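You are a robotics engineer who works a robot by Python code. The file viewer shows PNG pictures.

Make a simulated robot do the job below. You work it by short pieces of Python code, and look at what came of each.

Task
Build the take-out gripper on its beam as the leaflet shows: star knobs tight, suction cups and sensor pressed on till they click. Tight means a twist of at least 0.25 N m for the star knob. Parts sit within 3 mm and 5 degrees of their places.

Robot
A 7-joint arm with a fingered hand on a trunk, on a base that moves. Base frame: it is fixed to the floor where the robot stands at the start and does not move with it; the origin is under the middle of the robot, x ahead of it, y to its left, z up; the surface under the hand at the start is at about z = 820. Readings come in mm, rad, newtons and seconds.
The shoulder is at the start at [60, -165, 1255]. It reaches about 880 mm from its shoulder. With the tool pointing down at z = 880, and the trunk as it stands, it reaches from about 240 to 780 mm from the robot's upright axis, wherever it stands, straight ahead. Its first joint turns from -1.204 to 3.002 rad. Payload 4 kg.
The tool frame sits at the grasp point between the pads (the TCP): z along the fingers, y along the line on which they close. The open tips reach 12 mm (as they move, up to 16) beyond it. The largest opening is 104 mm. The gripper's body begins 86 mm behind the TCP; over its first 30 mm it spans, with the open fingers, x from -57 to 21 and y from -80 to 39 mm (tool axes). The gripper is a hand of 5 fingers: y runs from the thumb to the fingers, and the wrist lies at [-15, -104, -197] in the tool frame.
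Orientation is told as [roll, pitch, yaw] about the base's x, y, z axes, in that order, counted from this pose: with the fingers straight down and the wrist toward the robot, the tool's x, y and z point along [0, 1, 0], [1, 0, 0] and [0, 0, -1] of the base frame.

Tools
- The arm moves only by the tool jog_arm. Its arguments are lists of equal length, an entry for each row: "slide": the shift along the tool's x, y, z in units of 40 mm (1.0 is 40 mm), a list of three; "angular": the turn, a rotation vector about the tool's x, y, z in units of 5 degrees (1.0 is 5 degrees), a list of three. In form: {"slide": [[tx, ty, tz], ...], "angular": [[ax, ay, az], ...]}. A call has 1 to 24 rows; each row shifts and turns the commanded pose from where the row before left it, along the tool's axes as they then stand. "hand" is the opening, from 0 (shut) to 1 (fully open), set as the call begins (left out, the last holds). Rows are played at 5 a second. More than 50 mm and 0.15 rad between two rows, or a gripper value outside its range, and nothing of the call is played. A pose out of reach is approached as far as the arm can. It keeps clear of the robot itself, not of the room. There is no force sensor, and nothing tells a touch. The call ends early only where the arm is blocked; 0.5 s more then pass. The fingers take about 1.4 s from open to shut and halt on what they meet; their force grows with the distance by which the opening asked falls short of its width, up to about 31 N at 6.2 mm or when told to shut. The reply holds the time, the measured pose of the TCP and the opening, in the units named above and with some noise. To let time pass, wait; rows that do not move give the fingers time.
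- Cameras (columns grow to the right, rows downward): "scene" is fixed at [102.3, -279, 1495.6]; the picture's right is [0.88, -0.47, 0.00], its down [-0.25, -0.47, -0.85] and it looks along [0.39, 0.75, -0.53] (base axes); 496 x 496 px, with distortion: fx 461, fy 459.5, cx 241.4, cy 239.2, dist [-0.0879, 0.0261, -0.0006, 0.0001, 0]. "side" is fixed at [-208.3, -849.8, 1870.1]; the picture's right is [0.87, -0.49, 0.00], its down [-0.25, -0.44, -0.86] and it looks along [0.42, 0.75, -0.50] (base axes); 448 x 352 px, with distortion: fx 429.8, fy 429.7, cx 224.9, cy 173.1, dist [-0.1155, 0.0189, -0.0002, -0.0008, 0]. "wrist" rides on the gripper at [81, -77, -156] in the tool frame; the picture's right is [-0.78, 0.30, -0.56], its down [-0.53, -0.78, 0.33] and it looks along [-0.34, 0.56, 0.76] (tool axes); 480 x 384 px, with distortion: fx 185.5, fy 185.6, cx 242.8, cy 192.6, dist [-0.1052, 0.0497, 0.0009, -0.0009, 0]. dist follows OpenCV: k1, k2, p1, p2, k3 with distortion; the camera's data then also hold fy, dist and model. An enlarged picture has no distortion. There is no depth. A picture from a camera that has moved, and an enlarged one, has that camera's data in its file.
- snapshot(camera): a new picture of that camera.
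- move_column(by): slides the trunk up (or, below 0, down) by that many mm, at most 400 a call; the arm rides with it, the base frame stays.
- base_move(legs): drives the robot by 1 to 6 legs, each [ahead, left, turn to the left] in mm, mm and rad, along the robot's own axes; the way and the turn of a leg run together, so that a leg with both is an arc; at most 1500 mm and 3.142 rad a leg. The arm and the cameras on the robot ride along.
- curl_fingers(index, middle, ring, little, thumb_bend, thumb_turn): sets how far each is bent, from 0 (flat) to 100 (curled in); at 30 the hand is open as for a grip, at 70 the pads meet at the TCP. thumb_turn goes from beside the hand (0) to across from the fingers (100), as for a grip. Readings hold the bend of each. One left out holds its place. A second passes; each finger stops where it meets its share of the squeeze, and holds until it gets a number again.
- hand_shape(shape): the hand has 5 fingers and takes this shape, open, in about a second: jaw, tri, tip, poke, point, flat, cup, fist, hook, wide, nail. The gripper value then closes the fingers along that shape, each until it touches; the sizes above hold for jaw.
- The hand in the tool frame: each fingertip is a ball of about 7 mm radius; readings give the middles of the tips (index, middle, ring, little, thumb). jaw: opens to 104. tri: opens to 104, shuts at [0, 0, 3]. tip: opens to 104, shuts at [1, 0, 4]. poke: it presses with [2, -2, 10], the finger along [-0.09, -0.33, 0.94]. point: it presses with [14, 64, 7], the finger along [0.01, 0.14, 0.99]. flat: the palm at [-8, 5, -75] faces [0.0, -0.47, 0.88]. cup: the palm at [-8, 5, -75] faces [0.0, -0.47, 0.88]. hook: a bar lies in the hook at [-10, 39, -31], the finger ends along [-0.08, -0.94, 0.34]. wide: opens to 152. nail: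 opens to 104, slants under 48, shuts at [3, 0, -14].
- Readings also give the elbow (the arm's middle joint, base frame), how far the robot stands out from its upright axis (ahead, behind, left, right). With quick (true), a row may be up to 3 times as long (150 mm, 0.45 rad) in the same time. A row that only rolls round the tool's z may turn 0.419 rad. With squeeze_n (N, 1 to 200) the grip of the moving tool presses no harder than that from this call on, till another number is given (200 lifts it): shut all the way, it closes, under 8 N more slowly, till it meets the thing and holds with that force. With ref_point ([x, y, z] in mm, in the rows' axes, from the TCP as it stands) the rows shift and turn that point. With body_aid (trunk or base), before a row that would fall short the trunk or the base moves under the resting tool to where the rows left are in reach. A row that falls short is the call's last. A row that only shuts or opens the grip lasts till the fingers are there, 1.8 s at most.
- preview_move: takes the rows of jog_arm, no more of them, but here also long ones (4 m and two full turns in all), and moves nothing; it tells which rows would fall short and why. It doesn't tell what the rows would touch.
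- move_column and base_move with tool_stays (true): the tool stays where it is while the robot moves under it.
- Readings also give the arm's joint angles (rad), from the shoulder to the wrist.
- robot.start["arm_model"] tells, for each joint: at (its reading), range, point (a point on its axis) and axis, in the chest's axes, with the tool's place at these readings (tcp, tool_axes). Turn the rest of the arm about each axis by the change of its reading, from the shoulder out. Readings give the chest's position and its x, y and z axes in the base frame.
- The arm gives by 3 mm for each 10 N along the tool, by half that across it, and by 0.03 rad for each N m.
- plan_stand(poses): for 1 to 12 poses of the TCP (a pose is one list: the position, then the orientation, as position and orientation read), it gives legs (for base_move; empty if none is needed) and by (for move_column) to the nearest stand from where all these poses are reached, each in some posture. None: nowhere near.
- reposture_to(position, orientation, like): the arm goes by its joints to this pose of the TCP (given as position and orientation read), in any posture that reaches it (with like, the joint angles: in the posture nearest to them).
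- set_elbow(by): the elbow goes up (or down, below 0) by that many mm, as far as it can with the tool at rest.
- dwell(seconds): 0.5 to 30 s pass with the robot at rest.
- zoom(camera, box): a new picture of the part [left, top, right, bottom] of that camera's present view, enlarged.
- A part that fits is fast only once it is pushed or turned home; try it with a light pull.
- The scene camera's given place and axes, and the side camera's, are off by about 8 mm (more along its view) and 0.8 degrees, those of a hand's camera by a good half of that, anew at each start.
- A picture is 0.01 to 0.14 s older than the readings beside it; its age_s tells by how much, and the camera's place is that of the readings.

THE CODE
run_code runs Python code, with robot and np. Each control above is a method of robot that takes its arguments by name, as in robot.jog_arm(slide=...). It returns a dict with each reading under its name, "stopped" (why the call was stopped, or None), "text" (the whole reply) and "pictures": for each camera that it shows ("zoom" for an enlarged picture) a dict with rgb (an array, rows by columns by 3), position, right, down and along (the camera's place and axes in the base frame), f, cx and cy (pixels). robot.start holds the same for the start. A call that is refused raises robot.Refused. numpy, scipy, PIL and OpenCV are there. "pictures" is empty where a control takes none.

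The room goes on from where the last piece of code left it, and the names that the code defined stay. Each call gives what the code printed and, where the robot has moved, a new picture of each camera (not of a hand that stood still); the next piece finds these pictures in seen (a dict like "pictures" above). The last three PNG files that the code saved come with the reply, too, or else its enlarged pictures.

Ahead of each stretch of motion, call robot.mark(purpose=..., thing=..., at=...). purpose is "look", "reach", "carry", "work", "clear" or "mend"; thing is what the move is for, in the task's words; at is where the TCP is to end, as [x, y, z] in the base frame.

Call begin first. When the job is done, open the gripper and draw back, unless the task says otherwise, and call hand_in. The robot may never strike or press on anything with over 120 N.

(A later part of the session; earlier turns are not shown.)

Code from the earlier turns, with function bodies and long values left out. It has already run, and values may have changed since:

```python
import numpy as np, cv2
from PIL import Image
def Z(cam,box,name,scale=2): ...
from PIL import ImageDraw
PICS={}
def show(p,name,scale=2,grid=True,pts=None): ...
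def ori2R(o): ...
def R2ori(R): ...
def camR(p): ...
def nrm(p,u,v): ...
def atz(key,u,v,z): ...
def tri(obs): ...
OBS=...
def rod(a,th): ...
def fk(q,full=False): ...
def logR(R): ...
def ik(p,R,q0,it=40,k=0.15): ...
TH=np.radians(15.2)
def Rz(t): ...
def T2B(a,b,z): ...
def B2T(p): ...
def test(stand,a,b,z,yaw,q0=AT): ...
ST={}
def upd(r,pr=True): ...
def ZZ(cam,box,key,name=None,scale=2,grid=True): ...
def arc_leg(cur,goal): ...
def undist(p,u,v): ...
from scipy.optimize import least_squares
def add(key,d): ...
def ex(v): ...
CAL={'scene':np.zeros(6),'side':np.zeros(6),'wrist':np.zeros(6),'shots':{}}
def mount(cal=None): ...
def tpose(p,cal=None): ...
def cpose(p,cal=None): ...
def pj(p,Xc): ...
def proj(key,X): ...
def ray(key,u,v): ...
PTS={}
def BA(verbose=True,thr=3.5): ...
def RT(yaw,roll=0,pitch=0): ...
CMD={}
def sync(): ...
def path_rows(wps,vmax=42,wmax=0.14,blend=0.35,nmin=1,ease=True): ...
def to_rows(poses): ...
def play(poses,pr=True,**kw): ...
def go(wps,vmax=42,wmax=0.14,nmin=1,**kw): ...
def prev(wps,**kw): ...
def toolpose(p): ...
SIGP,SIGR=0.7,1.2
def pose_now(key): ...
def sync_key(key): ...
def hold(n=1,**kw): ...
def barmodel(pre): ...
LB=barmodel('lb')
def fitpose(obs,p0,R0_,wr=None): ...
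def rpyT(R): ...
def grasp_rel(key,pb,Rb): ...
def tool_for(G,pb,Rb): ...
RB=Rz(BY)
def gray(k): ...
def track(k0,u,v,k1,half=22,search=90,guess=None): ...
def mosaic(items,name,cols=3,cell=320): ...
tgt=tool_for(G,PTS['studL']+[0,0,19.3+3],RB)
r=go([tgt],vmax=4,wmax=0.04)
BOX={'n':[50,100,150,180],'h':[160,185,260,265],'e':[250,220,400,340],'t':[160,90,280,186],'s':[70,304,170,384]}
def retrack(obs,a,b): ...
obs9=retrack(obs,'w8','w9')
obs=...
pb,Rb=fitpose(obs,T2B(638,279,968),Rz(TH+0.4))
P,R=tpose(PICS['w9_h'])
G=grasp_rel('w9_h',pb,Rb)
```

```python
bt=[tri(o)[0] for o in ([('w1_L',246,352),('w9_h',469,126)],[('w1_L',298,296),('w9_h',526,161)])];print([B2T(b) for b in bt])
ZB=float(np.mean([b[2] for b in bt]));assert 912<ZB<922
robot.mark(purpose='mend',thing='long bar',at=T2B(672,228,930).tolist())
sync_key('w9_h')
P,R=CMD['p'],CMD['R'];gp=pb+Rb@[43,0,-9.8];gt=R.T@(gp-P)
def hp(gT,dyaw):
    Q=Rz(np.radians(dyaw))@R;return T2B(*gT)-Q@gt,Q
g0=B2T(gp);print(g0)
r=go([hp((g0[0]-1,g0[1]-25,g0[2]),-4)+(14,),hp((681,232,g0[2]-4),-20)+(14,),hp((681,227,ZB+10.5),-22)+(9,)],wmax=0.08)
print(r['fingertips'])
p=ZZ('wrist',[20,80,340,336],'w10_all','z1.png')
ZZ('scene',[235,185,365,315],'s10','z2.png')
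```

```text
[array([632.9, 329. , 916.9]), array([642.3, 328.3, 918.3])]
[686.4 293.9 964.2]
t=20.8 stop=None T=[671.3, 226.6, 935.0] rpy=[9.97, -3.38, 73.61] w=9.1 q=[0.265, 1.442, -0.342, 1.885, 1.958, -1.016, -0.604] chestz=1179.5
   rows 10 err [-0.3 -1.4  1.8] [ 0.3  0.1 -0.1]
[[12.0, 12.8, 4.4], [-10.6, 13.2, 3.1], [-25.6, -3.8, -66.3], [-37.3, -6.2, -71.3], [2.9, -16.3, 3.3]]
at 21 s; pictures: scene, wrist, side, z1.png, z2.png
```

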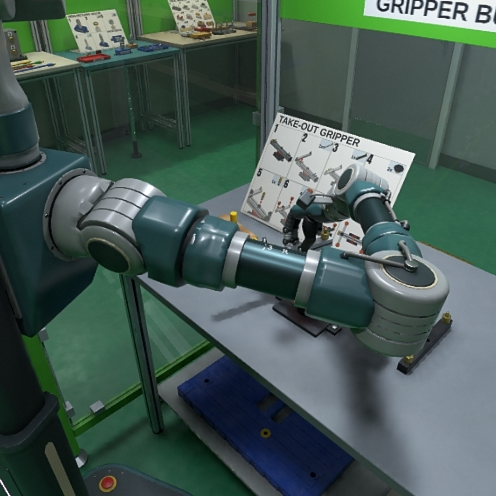

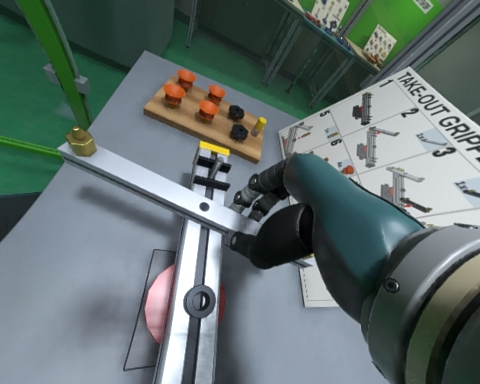

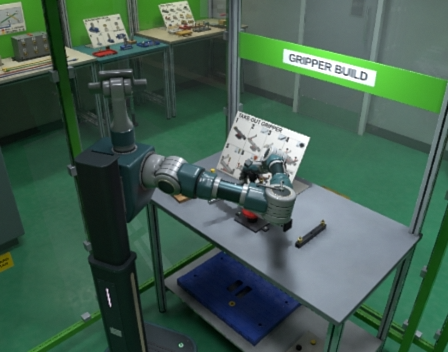

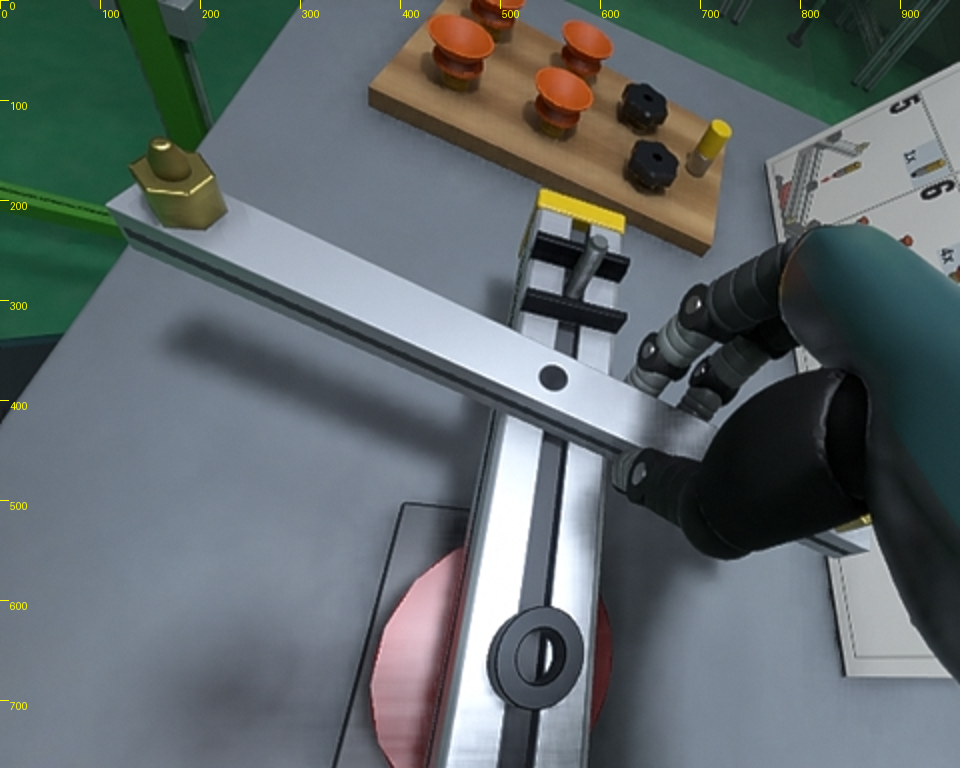

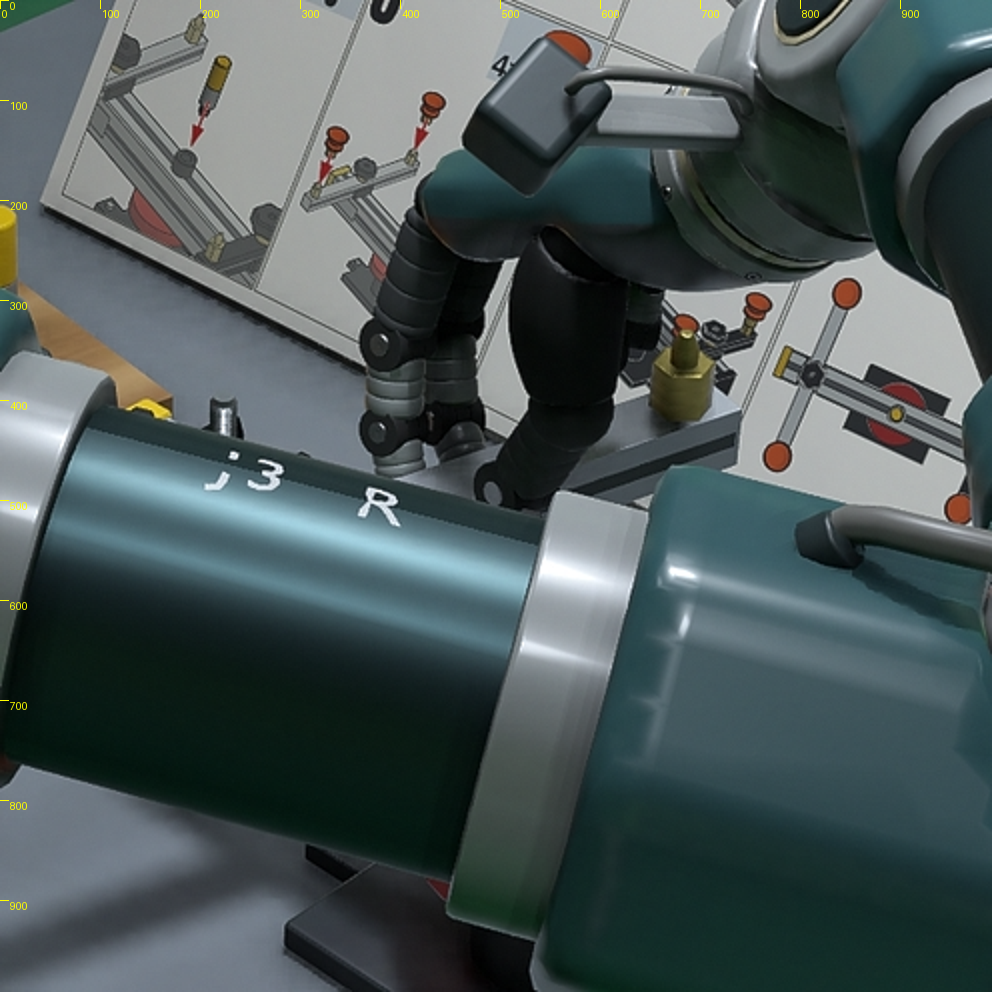

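```python
add('w10_all',{'studL':(598,242),'sock':(541,656),'knobA':(650,97),'knobB':(659,157),'sens':(721,128),'trayC4':(369,88),'trayC2':(711,243),'cup4':(564,89),'cup2':(462,36),'cup3':(587,39),'leafBL':(765,162)})
sd=BA(verbose=True)
obs=[('w10_all',LB['lb_near'],160,145),('w10_all',LB['lbC2'],107,205),('w10_all',LB['lb_hole'],553,377),('w10_all',LB['lbC4'],868,551),('s10',LB['lb_far'],686,331),('s10',LB['lbC4'],741,411)]
pb,Rb=fitpose(obs,T2B(638,235,938),Rz(TH-0.2));print(B2T(pb),rpyT(Rb),'bottom',B2T(pb-19.3*Rb[:,2]))
print(B2T(ST['r']['elbow']))
```

```text
cost 60.9 n 461 189
scene [ 12.2  13.7 -12.7 -12.   -4.7   4.8] side [ 1.  -0.9 -1.7 -3.  -0.3 -4.4]
wrist [-2.9 -1.1  3.4  7.9 -3.4  5.6] +- [0.4 0.4 0.7 1.  1.1 1.1]
 shot 0 [ 0.2 -0.4  0.3 -0.1 -0.3 -0.1]
 shot 1 [-0.4  0.   0.2 -0.1 -0.1 -0. ]
 shot 2 [ 0.2 -0.2 -0.2  0.1  0.4 -0.5]
 shot 4 [-0.2  0.3  0.2  0.1 -0.   0.1]
 shot 5 [ 0.   0.3 -0.1  0.1 -0.7 -0.4]
 shot 6 [ 0.4 -0.4 -0.2  0.  -0.   0.1]
 shot 8 [-0.   0.1 -0.   0.2  0.2 -0.6]
 shot 9 [-0.5  0.4  0.1 -0.1  0.1  1.9]
 shot 10 [-0.1 -0.5 -0.5  0.3  0.3  0.1]
 shot 11 [ 0.4  0.2  0.3 -0.2  0.4 -0.1]
outliers [('sbC1', 'w0_a', [4.9, 1.3]), ('leafBL', 'w4_a', [2.2, 4.0])]
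res px [ 0.1 -1.  -0.   0.5 -0.4  0.5  0.9 -0.7 -0.   3.4  0.2 -2.5] sd [ 0.4  0.3  0.3 16.5  4.4  3.4]
[630.  237.4 937.9] [  0.5  -1.5 -15.5] bottom [630.5 237.4 918.6]
[ 442.5 -107.9 1136.7]
at 21 s; pictures: none, as the robot has not moved
```

```python
sync_key('w10_all')
robot.mark(purpose='mend',thing='long bar',at=T2B(630.5,237.4,935).tolist())
r=hold(2,hand=0.32);print(r['fingertips'])
r=go([(T2B(655,230.6,937),RT(74.5,0,0)),(T2B(630.5,237.4,935),RT(74.5))],vmax=14,wmax=0.1);print(r['fingertips'])
p=ZZ('wrist',[20,80,380,368],'w11_all','z1.png')
p=ZZ('wrist',[185,175,285,255],'w11_h','z2.png')
```

```text
t=22.7 stop=None T=[671.6, 226.0, 932.8] rpy=[9.8, -3.15, 73.67] w=32.2 q=[0.262, 1.443, -0.344, 1.887, 1.953, -1.011, -0.607] chestz=1179.4
   rows 2 err [ 0.  -0.6 -2.3] [-0.3 -0.1  0.1]
[[9.0, 24.1, 3.8], [-7.8, 24.6, 4.1], [-24.8, -5.9, -56.1], [-36.3, -7.7, -61.8], [0.5, -24.6, 2.8]]
t=24.9 stop=None T=[629.2, 237.7, 934.1] rpy=[-0.29, -0.06, 74.64] w=32.0 q=[0.19, 1.635, -0.386, 2.162, 1.758, -0.763, -0.417] chestz=1179.4
   rows 5 err [-1.3  0.3 -0.9] [-0.  -0.3  0.1]
[[8.3, 23.4, 4.1], [-9.2, 22.9, 4.0], [-24.6, -7.2, -55.5], [-36.3, -7.7, -61.8], [0.5, -24.6, 2.8]]
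at 25 s; pictures: scene, wrist, side, z1.png, z2.png
```

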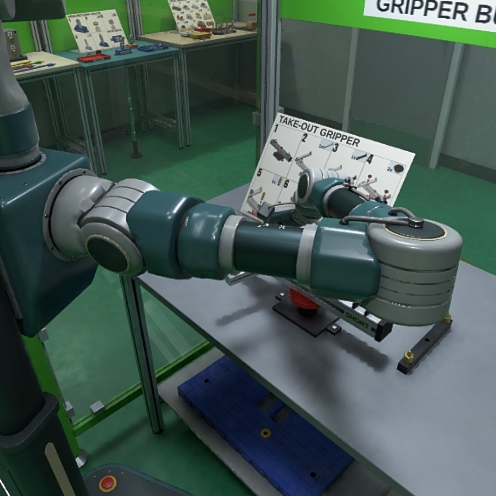

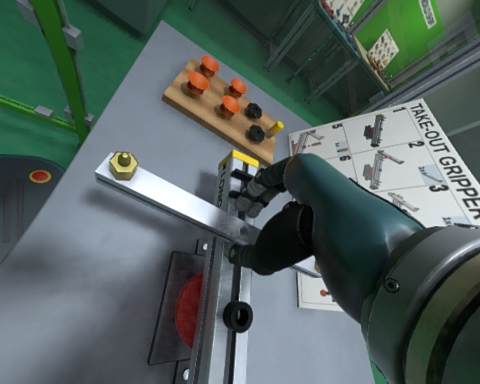

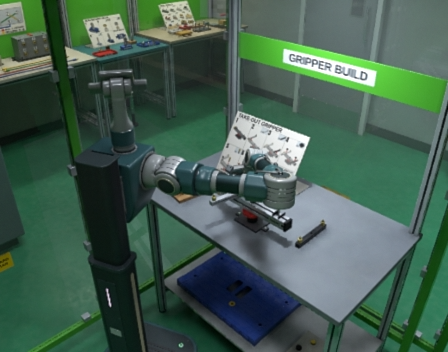

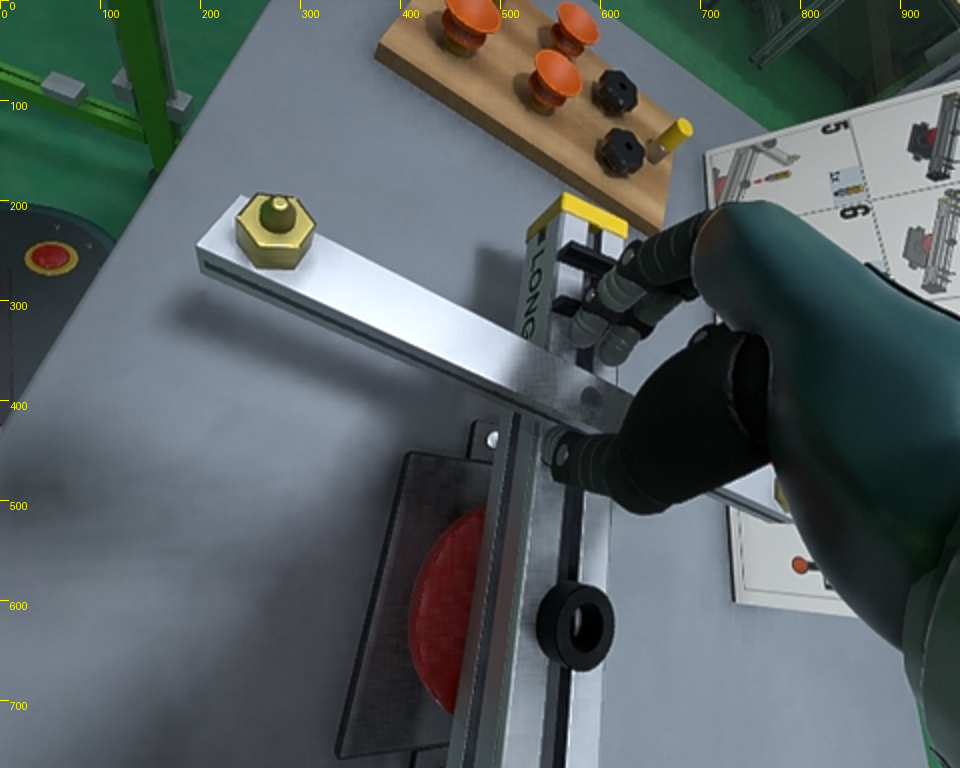

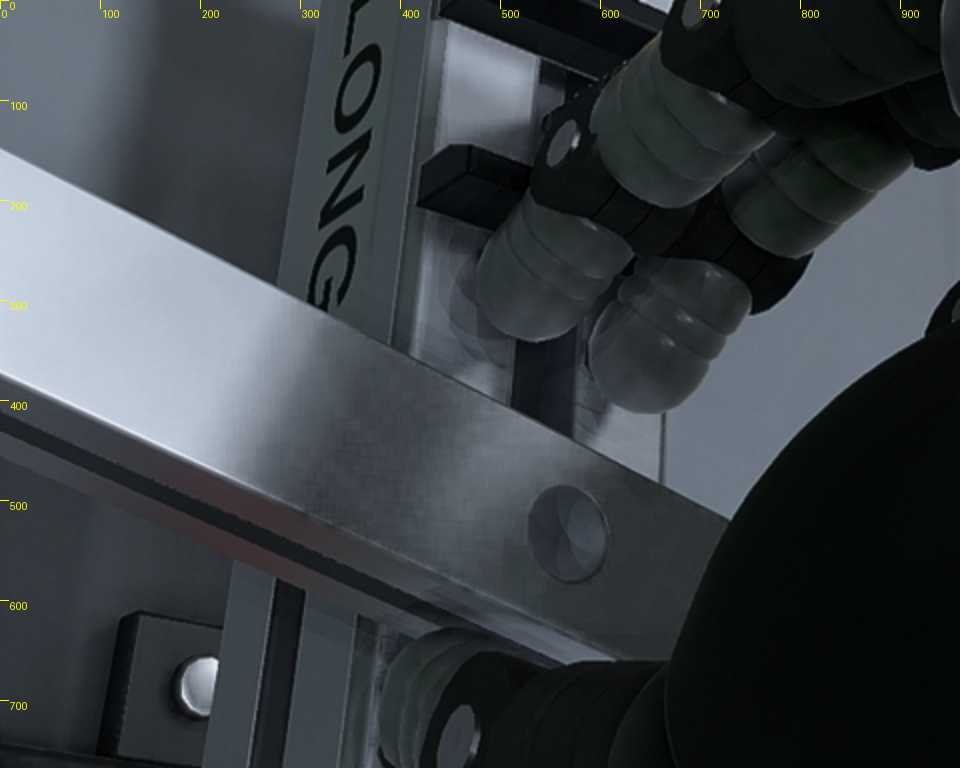

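```python
add('w11_all',{'sock':(585,627),'knobA':(623,85),'knobB':(627,146),'sens':(684,127),'trayC4':(379,37),'cup4':(557,73),'cup3':(578,21),'leafBL':(705,154)})
sd=BA(verbose=False);print(CAL['shots'][PICS['w11_h']['shot']])
obs=[('w11_all',LB['lb_near'],280,202),('w11_all',LB['lbC2'],196,244),('w11_all',LB['lbC1'],242,195),('w11_h',LB['lb_hole'],568,533)]
def flatfit(obs,z,p0,yaw0):
    def res(x):
        R=Rz(x[2]);return np.concatenate([proj(k,np.array([x[0],x[1],z])+R@np.array(m))-[u,v] for k,m,u,v in obs])
    s=least_squares(res,[p0[0],p0[1],yaw0]);print('res',np.round(s.fun,1));return np.array([s.x[0],s.x[1],z]),Rz(s.x[2])
pb,Rb=flatfit(obs,ZB+19.5,T2B(630,237,0),0);print(B2T(pb),rpyT(Rb),pose_now('w11_h'))
print(grasp_rel('w11_h',pb,Rb))
```

```text
[ 1.5  0.4 -0.2 -0.  -0.6 -0.4]
res [ 1.2  1.4  2.4  1.1  0.1  0.5 -2.5 -0.5]
[630.4 232.3 937.1] [  0.    0.  -10.6] (array([630.7, 238.5, 933.5]), array([-0.3, -0.1, 74.6]))
(array([-1.3, -6. , -3.6]), array([[-1. ,  0.1, -0. ],
       [ 0.1,  1. ,  0. ],
       [ 0. ,  0. , -1. ]]))
at 25 s; pictures: none, as the robot has not moved
```

```python
sync_key('w11_h')
r=go([(T2B(630.4,232.3,934.5),RT(79.4))],vmax=8,wmax=0.08)
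r=hold(2,hand=0.17);print(r['fingertips'],r['bend'])
p=ZZ('wrist',[185,175,285,255],'w12_h','z2.png')
```

```text
t=26.0 stop=None T=[629.2, 232.7, 935.3] rpy=[0.17, 0.11, 79.62] w=32.8 q=[0.201, 1.628, -0.387, 2.124, 1.861, -0.812, -0.574] chestz=1179.4
   rows 3 err [-1.2  0.4  0.8] [-0.1  0.2  0.2]
t=27.5 stop=None T=[629.3, 232.7, 935.1] rpy=[0.34, 0.0, 79.4] w=19.0 q=[0.201, 1.628, -0.387, 2.124, 1.861, -0.812, -0.574] chestz=1179.4
   rows 2 err [-1.1  0.4  0.6] [ 0.1  0.3 -0. ]
[[8.4, 15.5, 3.2], [-8.5, 15.7, 3.6], [-25.3, -7.2, -63.1], [-35.5, -7.4, -68.2], [0.5, -14.1, 2.2]] [63.0, 64.0, 100.0, 100.0, 63.0, 100.0]
at 28 s; pictures: scene, wrist, side, z2.png
```

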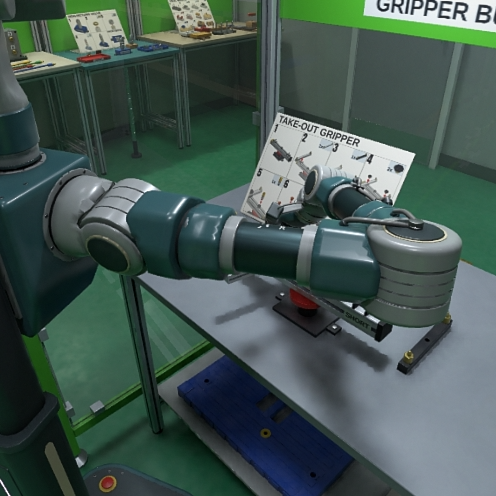

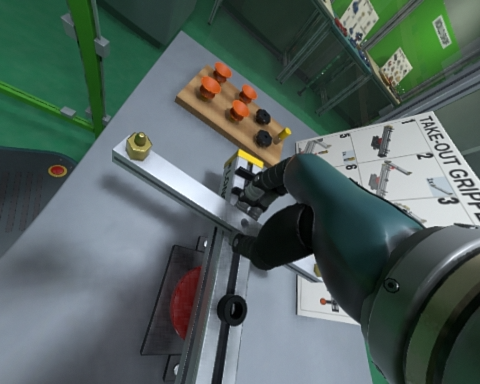

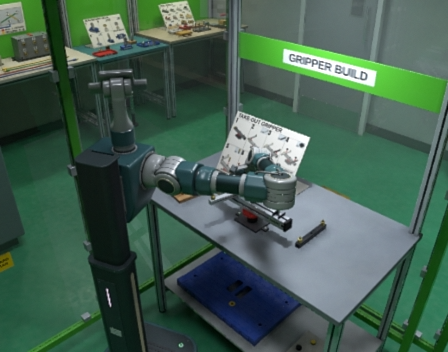

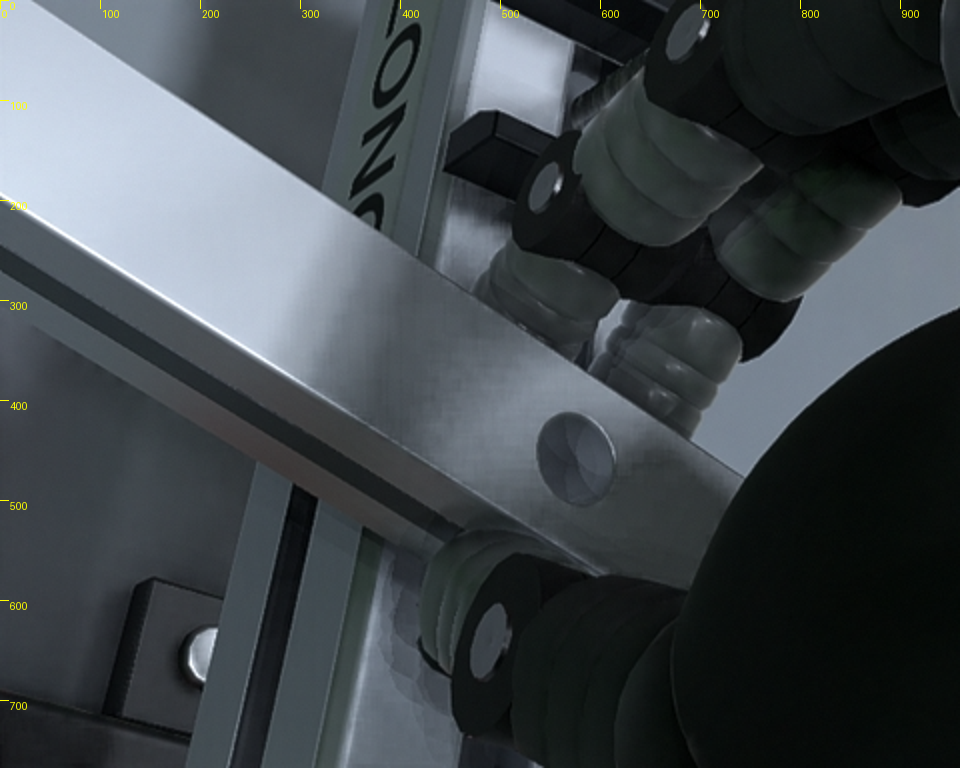

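```python
robot.mark(purpose='carry',thing='long bar',at=T2B(637.8,289.1,940).tolist())
r=go([(T2B(631,234,965),RT(80),16),(T2B(633,250,979),RT(84),16),(T2B(637.8,288.6,976),RT(90.3),16)],wmax=0.08)
print(r['fingertips'])
BOX={'n':[90,105,190,185],'h':[185,175,285,255],'e':[260,225,380,321],'t':[150,80,290,192],'s':[110,284,235,384]}
for k,b in BOX.items(): ZZ('wrist',b,'w13_'+k)
def tile(keys,name,pts=None):
    W=Image.new('RGB',(960*len(keys),768))
    for i,k in enumerate(keys):
        show(PICS[k],'tmp_tile.jpg',pts=[proj(k,PTS[q]) for q in PTS if (PTS[q]-cpose(PICS[k])[0])@cpose(PICS[k])[1][:,2]>20 and not q.startswith('lb')]);W.paste(Image.open('tmp_tile.jpg'),(960*i,0))
    W.save(name)
def showp(k,name,extra=[]):
    o,R=cpose(PICS[k]);show(PICS[k],name,pts=[proj(k,X) for X in [PTS[q] for q in PTS if not q.startswith(GONE)]+list(extra) if (X-o)@R[:,2]>20])
GONE=('lb',)
showp('w13_n','z1.png');showp('w13_h','z2.png',[PTS['studL']-[0,0,z] for z in (10,20,30)]);showp('w13_e','z3.png')
```

```text
t=29.6 stop=None T=[638.4, 290.9, 976.5] rpy=[0.34, -0.06, 90.34] w=18.6 q=[0.555, 1.192, -0.375, 2.047, 1.689, -1.339, -0.511] chestz=1179.4
   rows 7 err [0.6 2.3 0.5] [0.1 0.3 0. ]
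[[9.3, 15.5, 4.4], [-9.3, 16.0, 4.6], [-24.7, -4.4, -63.7], [-36.8, -6.3, -68.6], [-0.1, -17.5, 3.0]]
at 30 s; pictures: scene, wrist, side, z1.png, z2.png, z3.png
```

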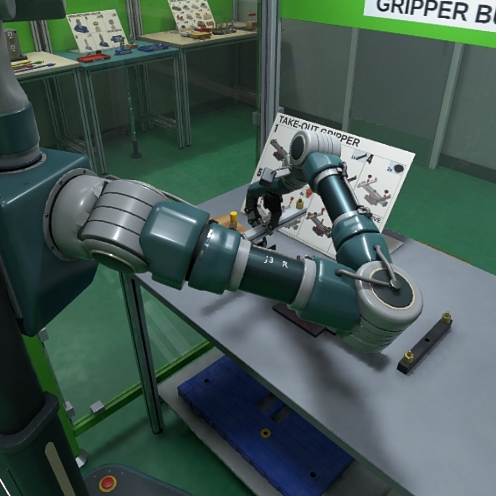

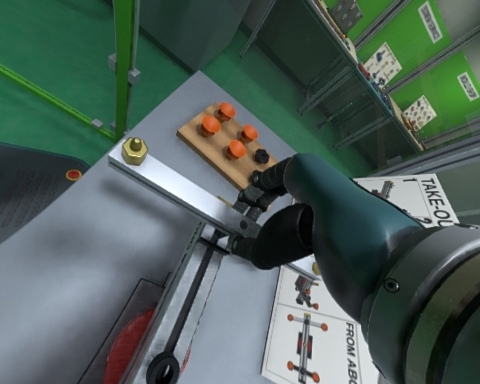

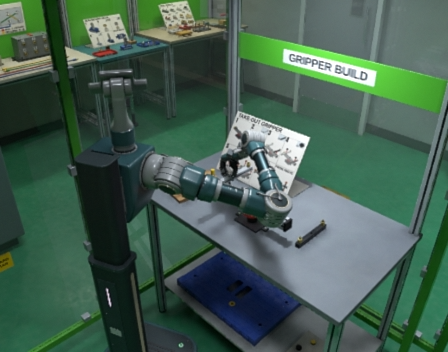

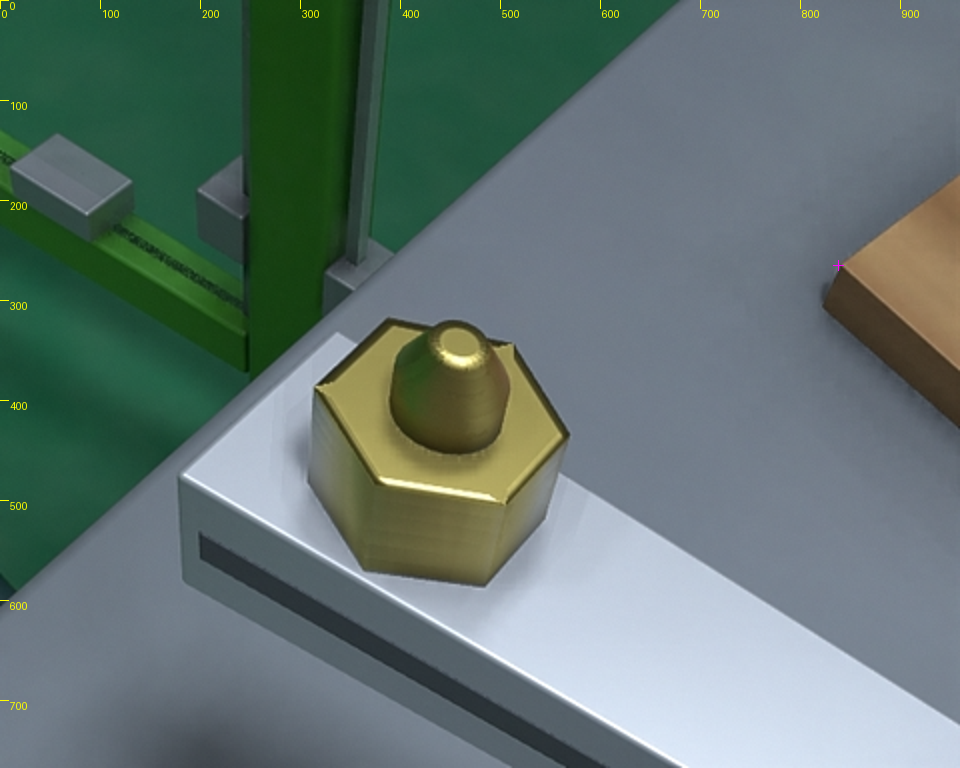

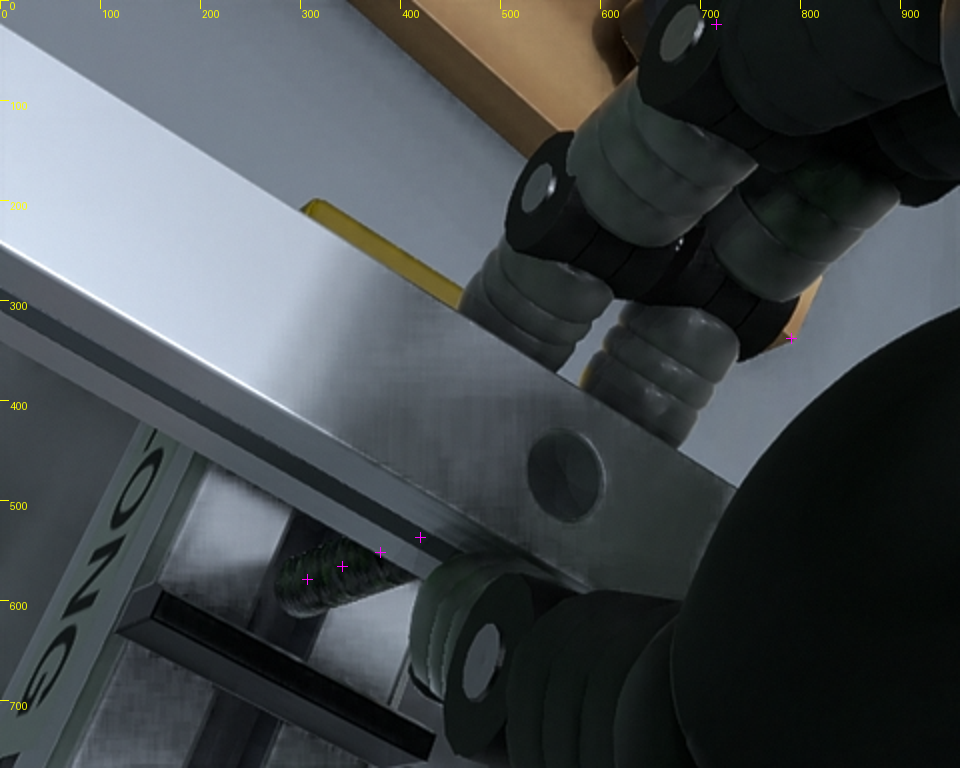

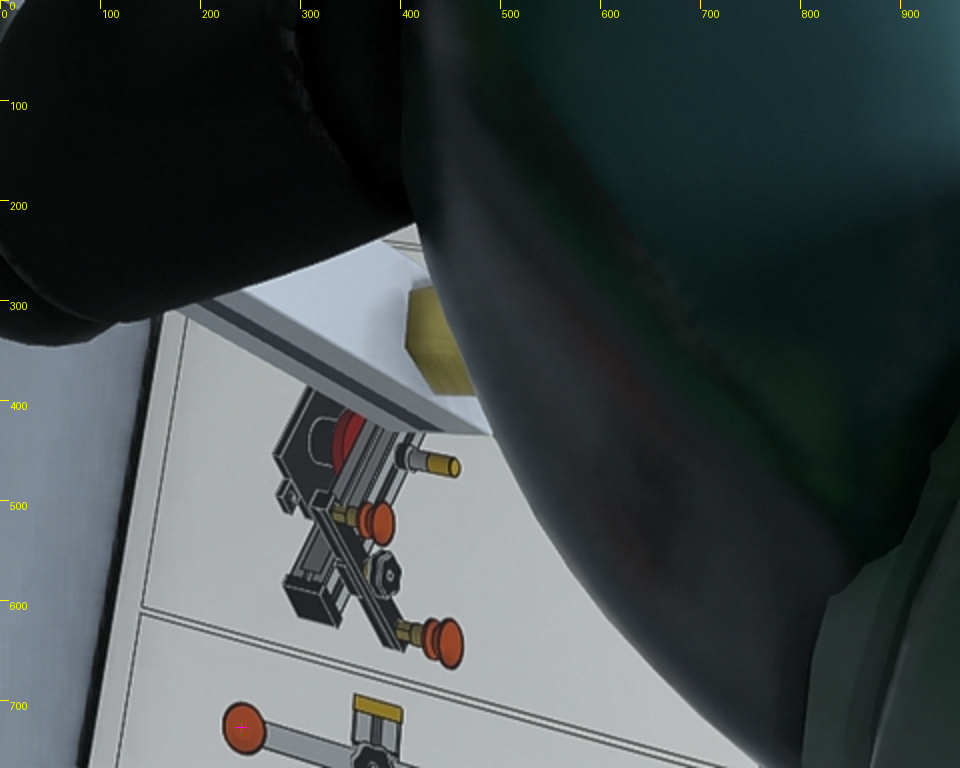

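```python
showp('w13_t','z1.png');showp('w13_s','z2.png')
ZZ('scene',[232,182,315,265],'s13','z3.png')
```

```text
at 30 s; pictures: z1.png, z2.png, z3.png
```

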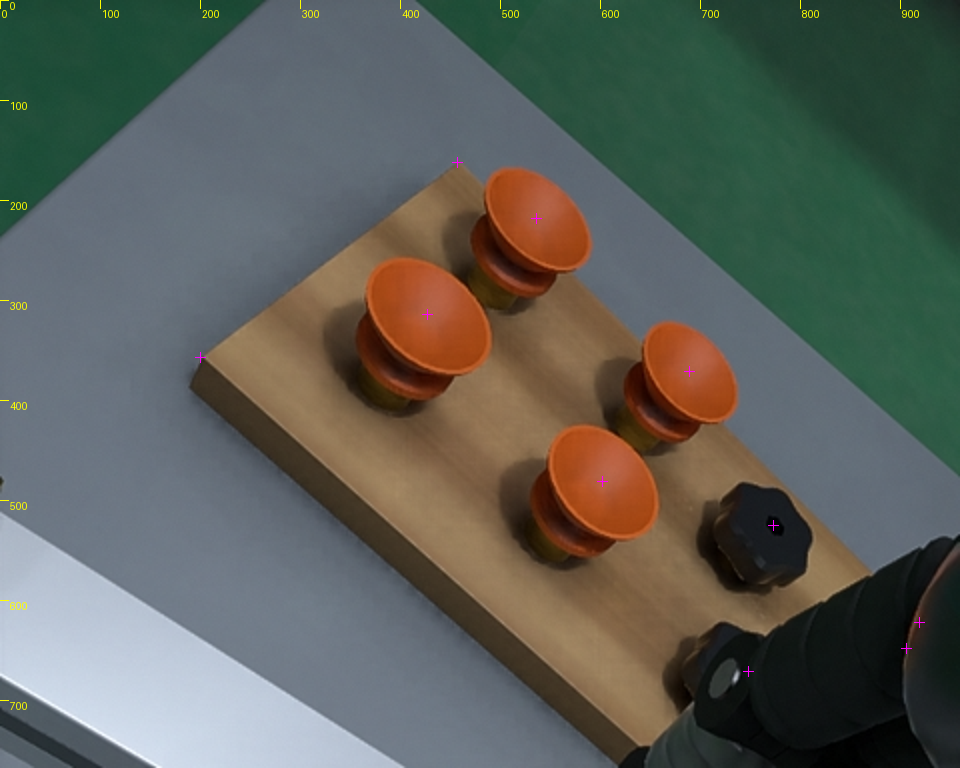

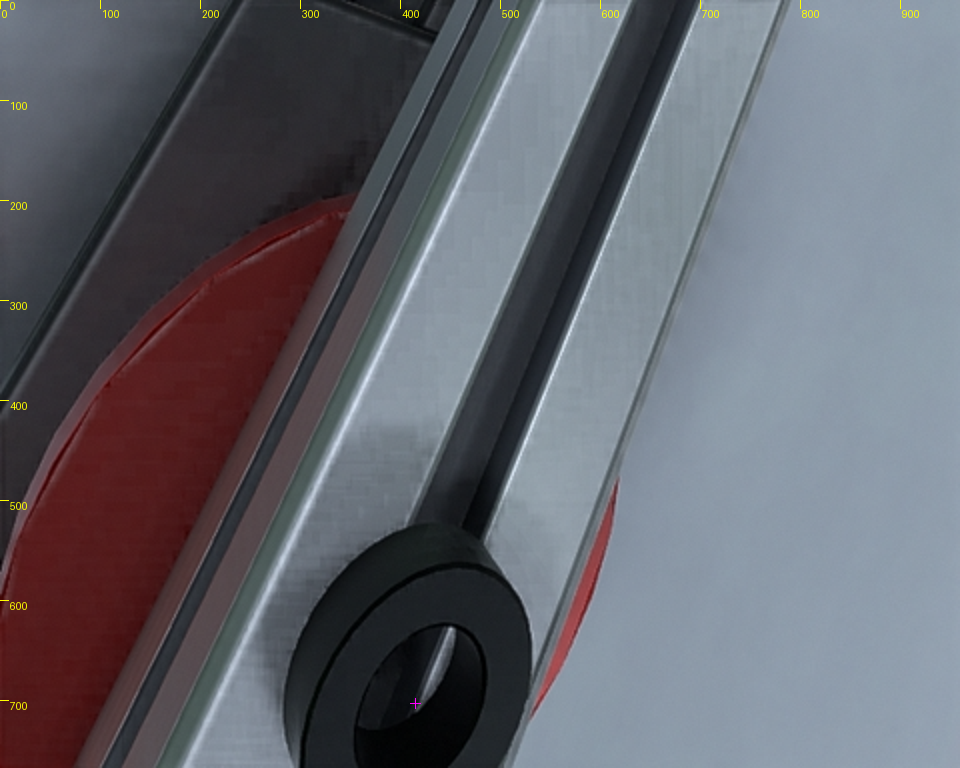

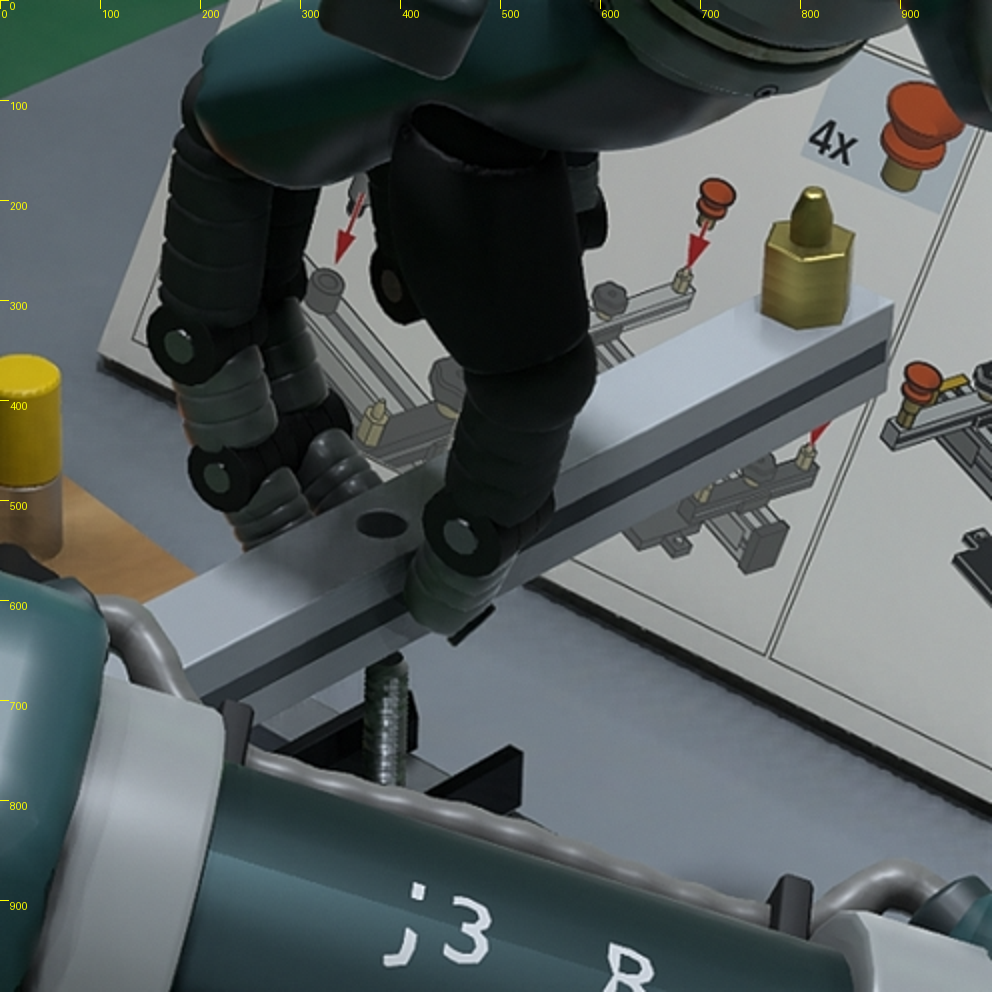

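```python
def locate(shot,pr=True):
    ob=[(k,o) for k in OBS for o in OBS[k] if PICS[o[0]]['cam']=='wrist' and PICS[o[0]]['shot']==shot and k in PTS]
    def res(x):
        CAL['shots'][shot]=x
        return np.concatenate([(proj(o[0],PTS[k])-o[1:3])/1.5 for k,o in ob]+[x/([SIGP]*3+[SIGR*1.3]*3)])
    s=least_squares(res,np.zeros(6),loss='soft_l1',f_scale=2);CAL['shots'][shot]=s.x
    if pr:print('shot',shot,s.x,'res',{k:np.round(s.fun[2*i:2*i+2]*1.5,1).tolist() for i,(k,o) in enumerate(ob)})
add('w13_t',{'cup2':(429,316),'cup1':(538,219),'cup4':(603,482),'cup3':(690,373),'knobA':(775,526),'trayC4':(203,357),'trayC3':(459,164)})
add('w13_s',{'sock':(420,703)});add('w13_e',{'lf2':(244,728)});add('w13_n',{'trayC4':(843,265)})
locate(PICS['w13_t']['shot'])
obs=[('w13_n',LB['lb_near'],459,343),('w13_n',LB['lbC2'],180,476),('w13_n',LB['lbC1'],338,333),('w13_n',LB['lbC2b'],184,580),('w13_h',LB['lb_hole'],566,475),('w13_e',LB['lbC4'],492,435),('s13',LB['lb_hole'],382,524),('s13',LB['lb_far'],814,192),('s13',LB['lbC4'],892,303)]
pb,Rb=fitpose(obs,T2B(638,289,978),Rz(TH));print(B2T(pb),rpyT(Rb),'bottom',B2T(pb-19.3*Rb[:,2]),'stud',B2T(PTS['studL']),pose_now('w13_h'))
```

```text
shot 16 [-0.3 -0.3 -0.2  0.6 -0.   0.7] res {'sock': [-0.1, -0.2], 'knobA': [0.3, 0.0], 'cup1': [0.4, 0.5], 'cup2': [0.4, -0.5], 'cup3': [1.1, -1.2], 'cup4': [0.7, -0.3], 'trayC3': [0.0, -0.8], 'trayC4': [-2.0, 1.3], 'lf2': [-0.3, -0.1]}
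res px [ 1.3  0.9  1.2 -1.3 -3.7  0.2  1.1 -0.1 -1.5 -0.4 -0.8 -0.9  1.2 -1.   0.3  0.9  1.8 -2.2] sd [0.1 0.1 0.1 4.2 2.  1. ]
[638.2 291.2 978.4] [-0.3  0.6  0.6] bottom [638.  291.1 959.1] stud [637.6 289.1 951.1] (array([638.4, 290.9, 976.2]), array([ 0.3, -0. , 90.4]))
at 30 s; pictures: none, as the robot has not moved
```

```python
def newshot(old,new,keys=None):
    for k in (keys or BOX): ZZ('wrist',BOX[k],f'{new}_{k}')
    for nm in list(OBS):
        for o in list(OBS[nm]):
            if o[0].startswith(old+'_') and o[0].replace(old,new) in PICS and nm in PTS:
                k1=o[0].replace(old,new);g=proj(k1,PTS[nm])
                if not(20<g[0]<940 and 20<g[1]<750):continue
                u,v,sc=track(o[0],o[1],o[2],k1,half=66 if nm.startswith('cup') else 60 if nm=='sock' else 32,search=22,guess=g)
                if sc>0.85: add(k1,{nm:(u,v)})
    locate(PICS[f'{new}_{list(keys or BOX)[0]}']['shot'])
def rel(d,dR=None): return (CMD['p']+Rz(TH)@np.array(d,float),CMD['R'] if dR is None else dR@CMD['R'])
r=go([rel([-0.4,-2.0,-4.5])],vmax=4)
newshot('w13','w14')
obs14=[]
for k,m,u,v in obs[:5]:
    k1=k.replace('w13','w14');uu,vv,sc=track(k,u,v,k1,half=55 if k.endswith('_h') else 16,search=30);print(k1,uu-u,vv-v,round(sc,2));obs14.append((k1,m,uu,vv))
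pb,Rb=fitpose(obs14,pb,Rb,wr=10);print(B2T(pb),rpyT(Rb),'bottom',B2T(pb-19.3*Rb[:,2]),'stud',B2T(PTS['studL']),pose_now('w14_h'))
```

```text
t=30.7 stop=None T=[637.4, 287.9, 972.7] rpy=[0.34, -0.06, 90.34] w=15.8 q=[0.527, 1.208, -0.368, 2.049, 1.695, -1.318, -0.527] chestz=1179.4
   rows 3 err [-0.   1.3  1.2] [0.1 0.3 0. ]
shot 17 [-0.5  0.  -1.  -0.5 -0.1  1.1] res {'sock': [0.5, -0.7], 'knobA': [0.3, -0.5], 'cup1': [0.1, 0.5], 'cup2': [0.1, -0.8], 'cup3': [1.0, -0.9], 'cup4': [0.8, -0.0], 'trayC3': [-0.8, -0.5], 'trayC4': [-1.8, 1.2], 'lf2': [-0.7, 1.3]}
w14_n 29 20 0.37
w14_n -28 -1 0.26
w14_n -6 -30 0.67
w14_n 30 8 0.47
w14_h -30 8 0.17
res px [-13.9  -0.2  31.6  -0.8   5.1  21.8 -31.8 -20.6   9.3  -1.    4.2   9.5   1.1] sd [0.1 0.2 0.3 4.  3.3 1.9]
[638.1 288.3 968.5] [2.3 3.7 1.1] bottom [636.8 289.  949.2] stud [637.6 289.1 951.1] (array([637.8, 287.5, 970.8]), array([ 0.3, -0. , 90.4]))
at 31 s; pictures: scene, wrist, side, 116_zoom.png, 117_zoom.png, 118_zoom.png
```

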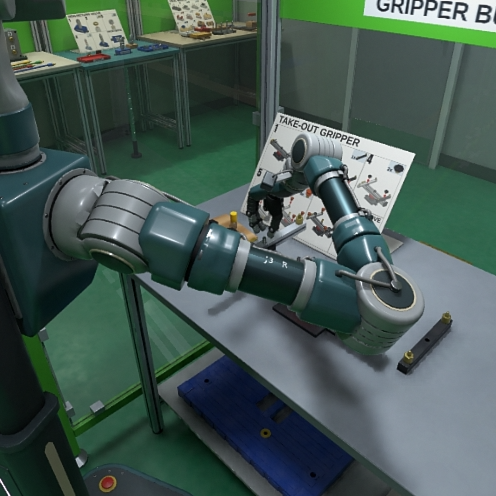

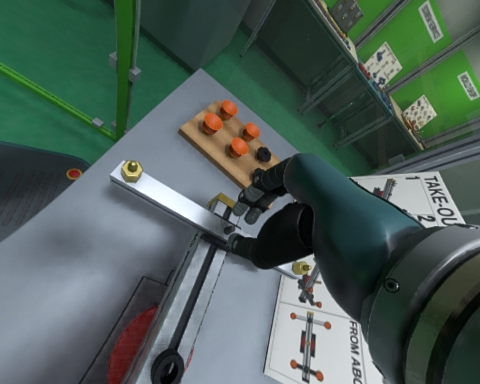

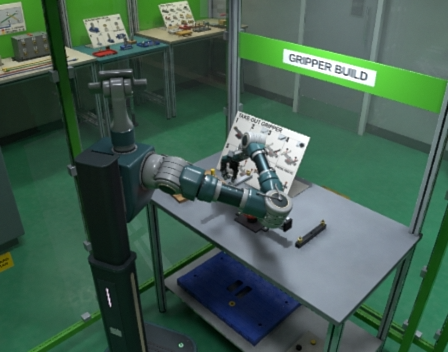

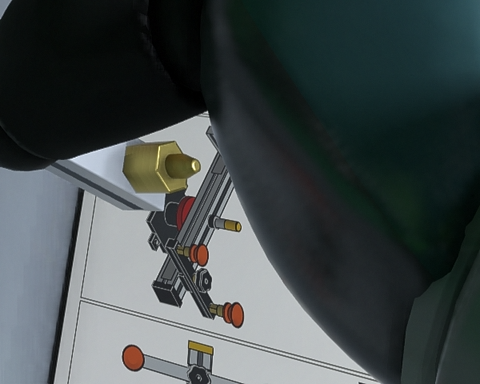

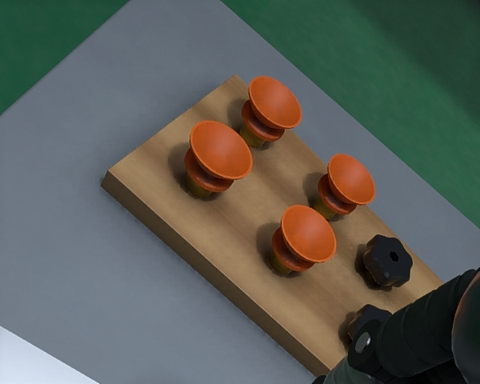

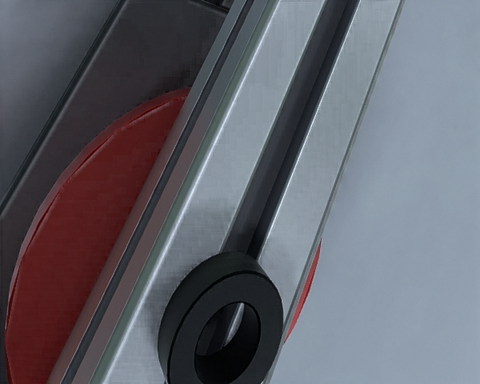

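```python
print(ST['r']['fingertips'],ST['r']['bend'])
showp('w14_h','z1.png')
ZZ('wrist',[95,135,195,215],'w14_n2','z2.png')
ZZ('scene',[232,192,315,275],'s14','z3.png')
```

```text
[[7.3, 14.9, 3.6], [-8.9, 15.0, 4.3], [-25.2, -7.0, -58.5], [-35.6, -7.6, -65.2], [-0.1, -14.1, 2.9]] [64.0, 64.0, 97.0, 98.0, 64.0, 100.0]
at 31 s; pictures: z1.png, z2.png, z3.png
```

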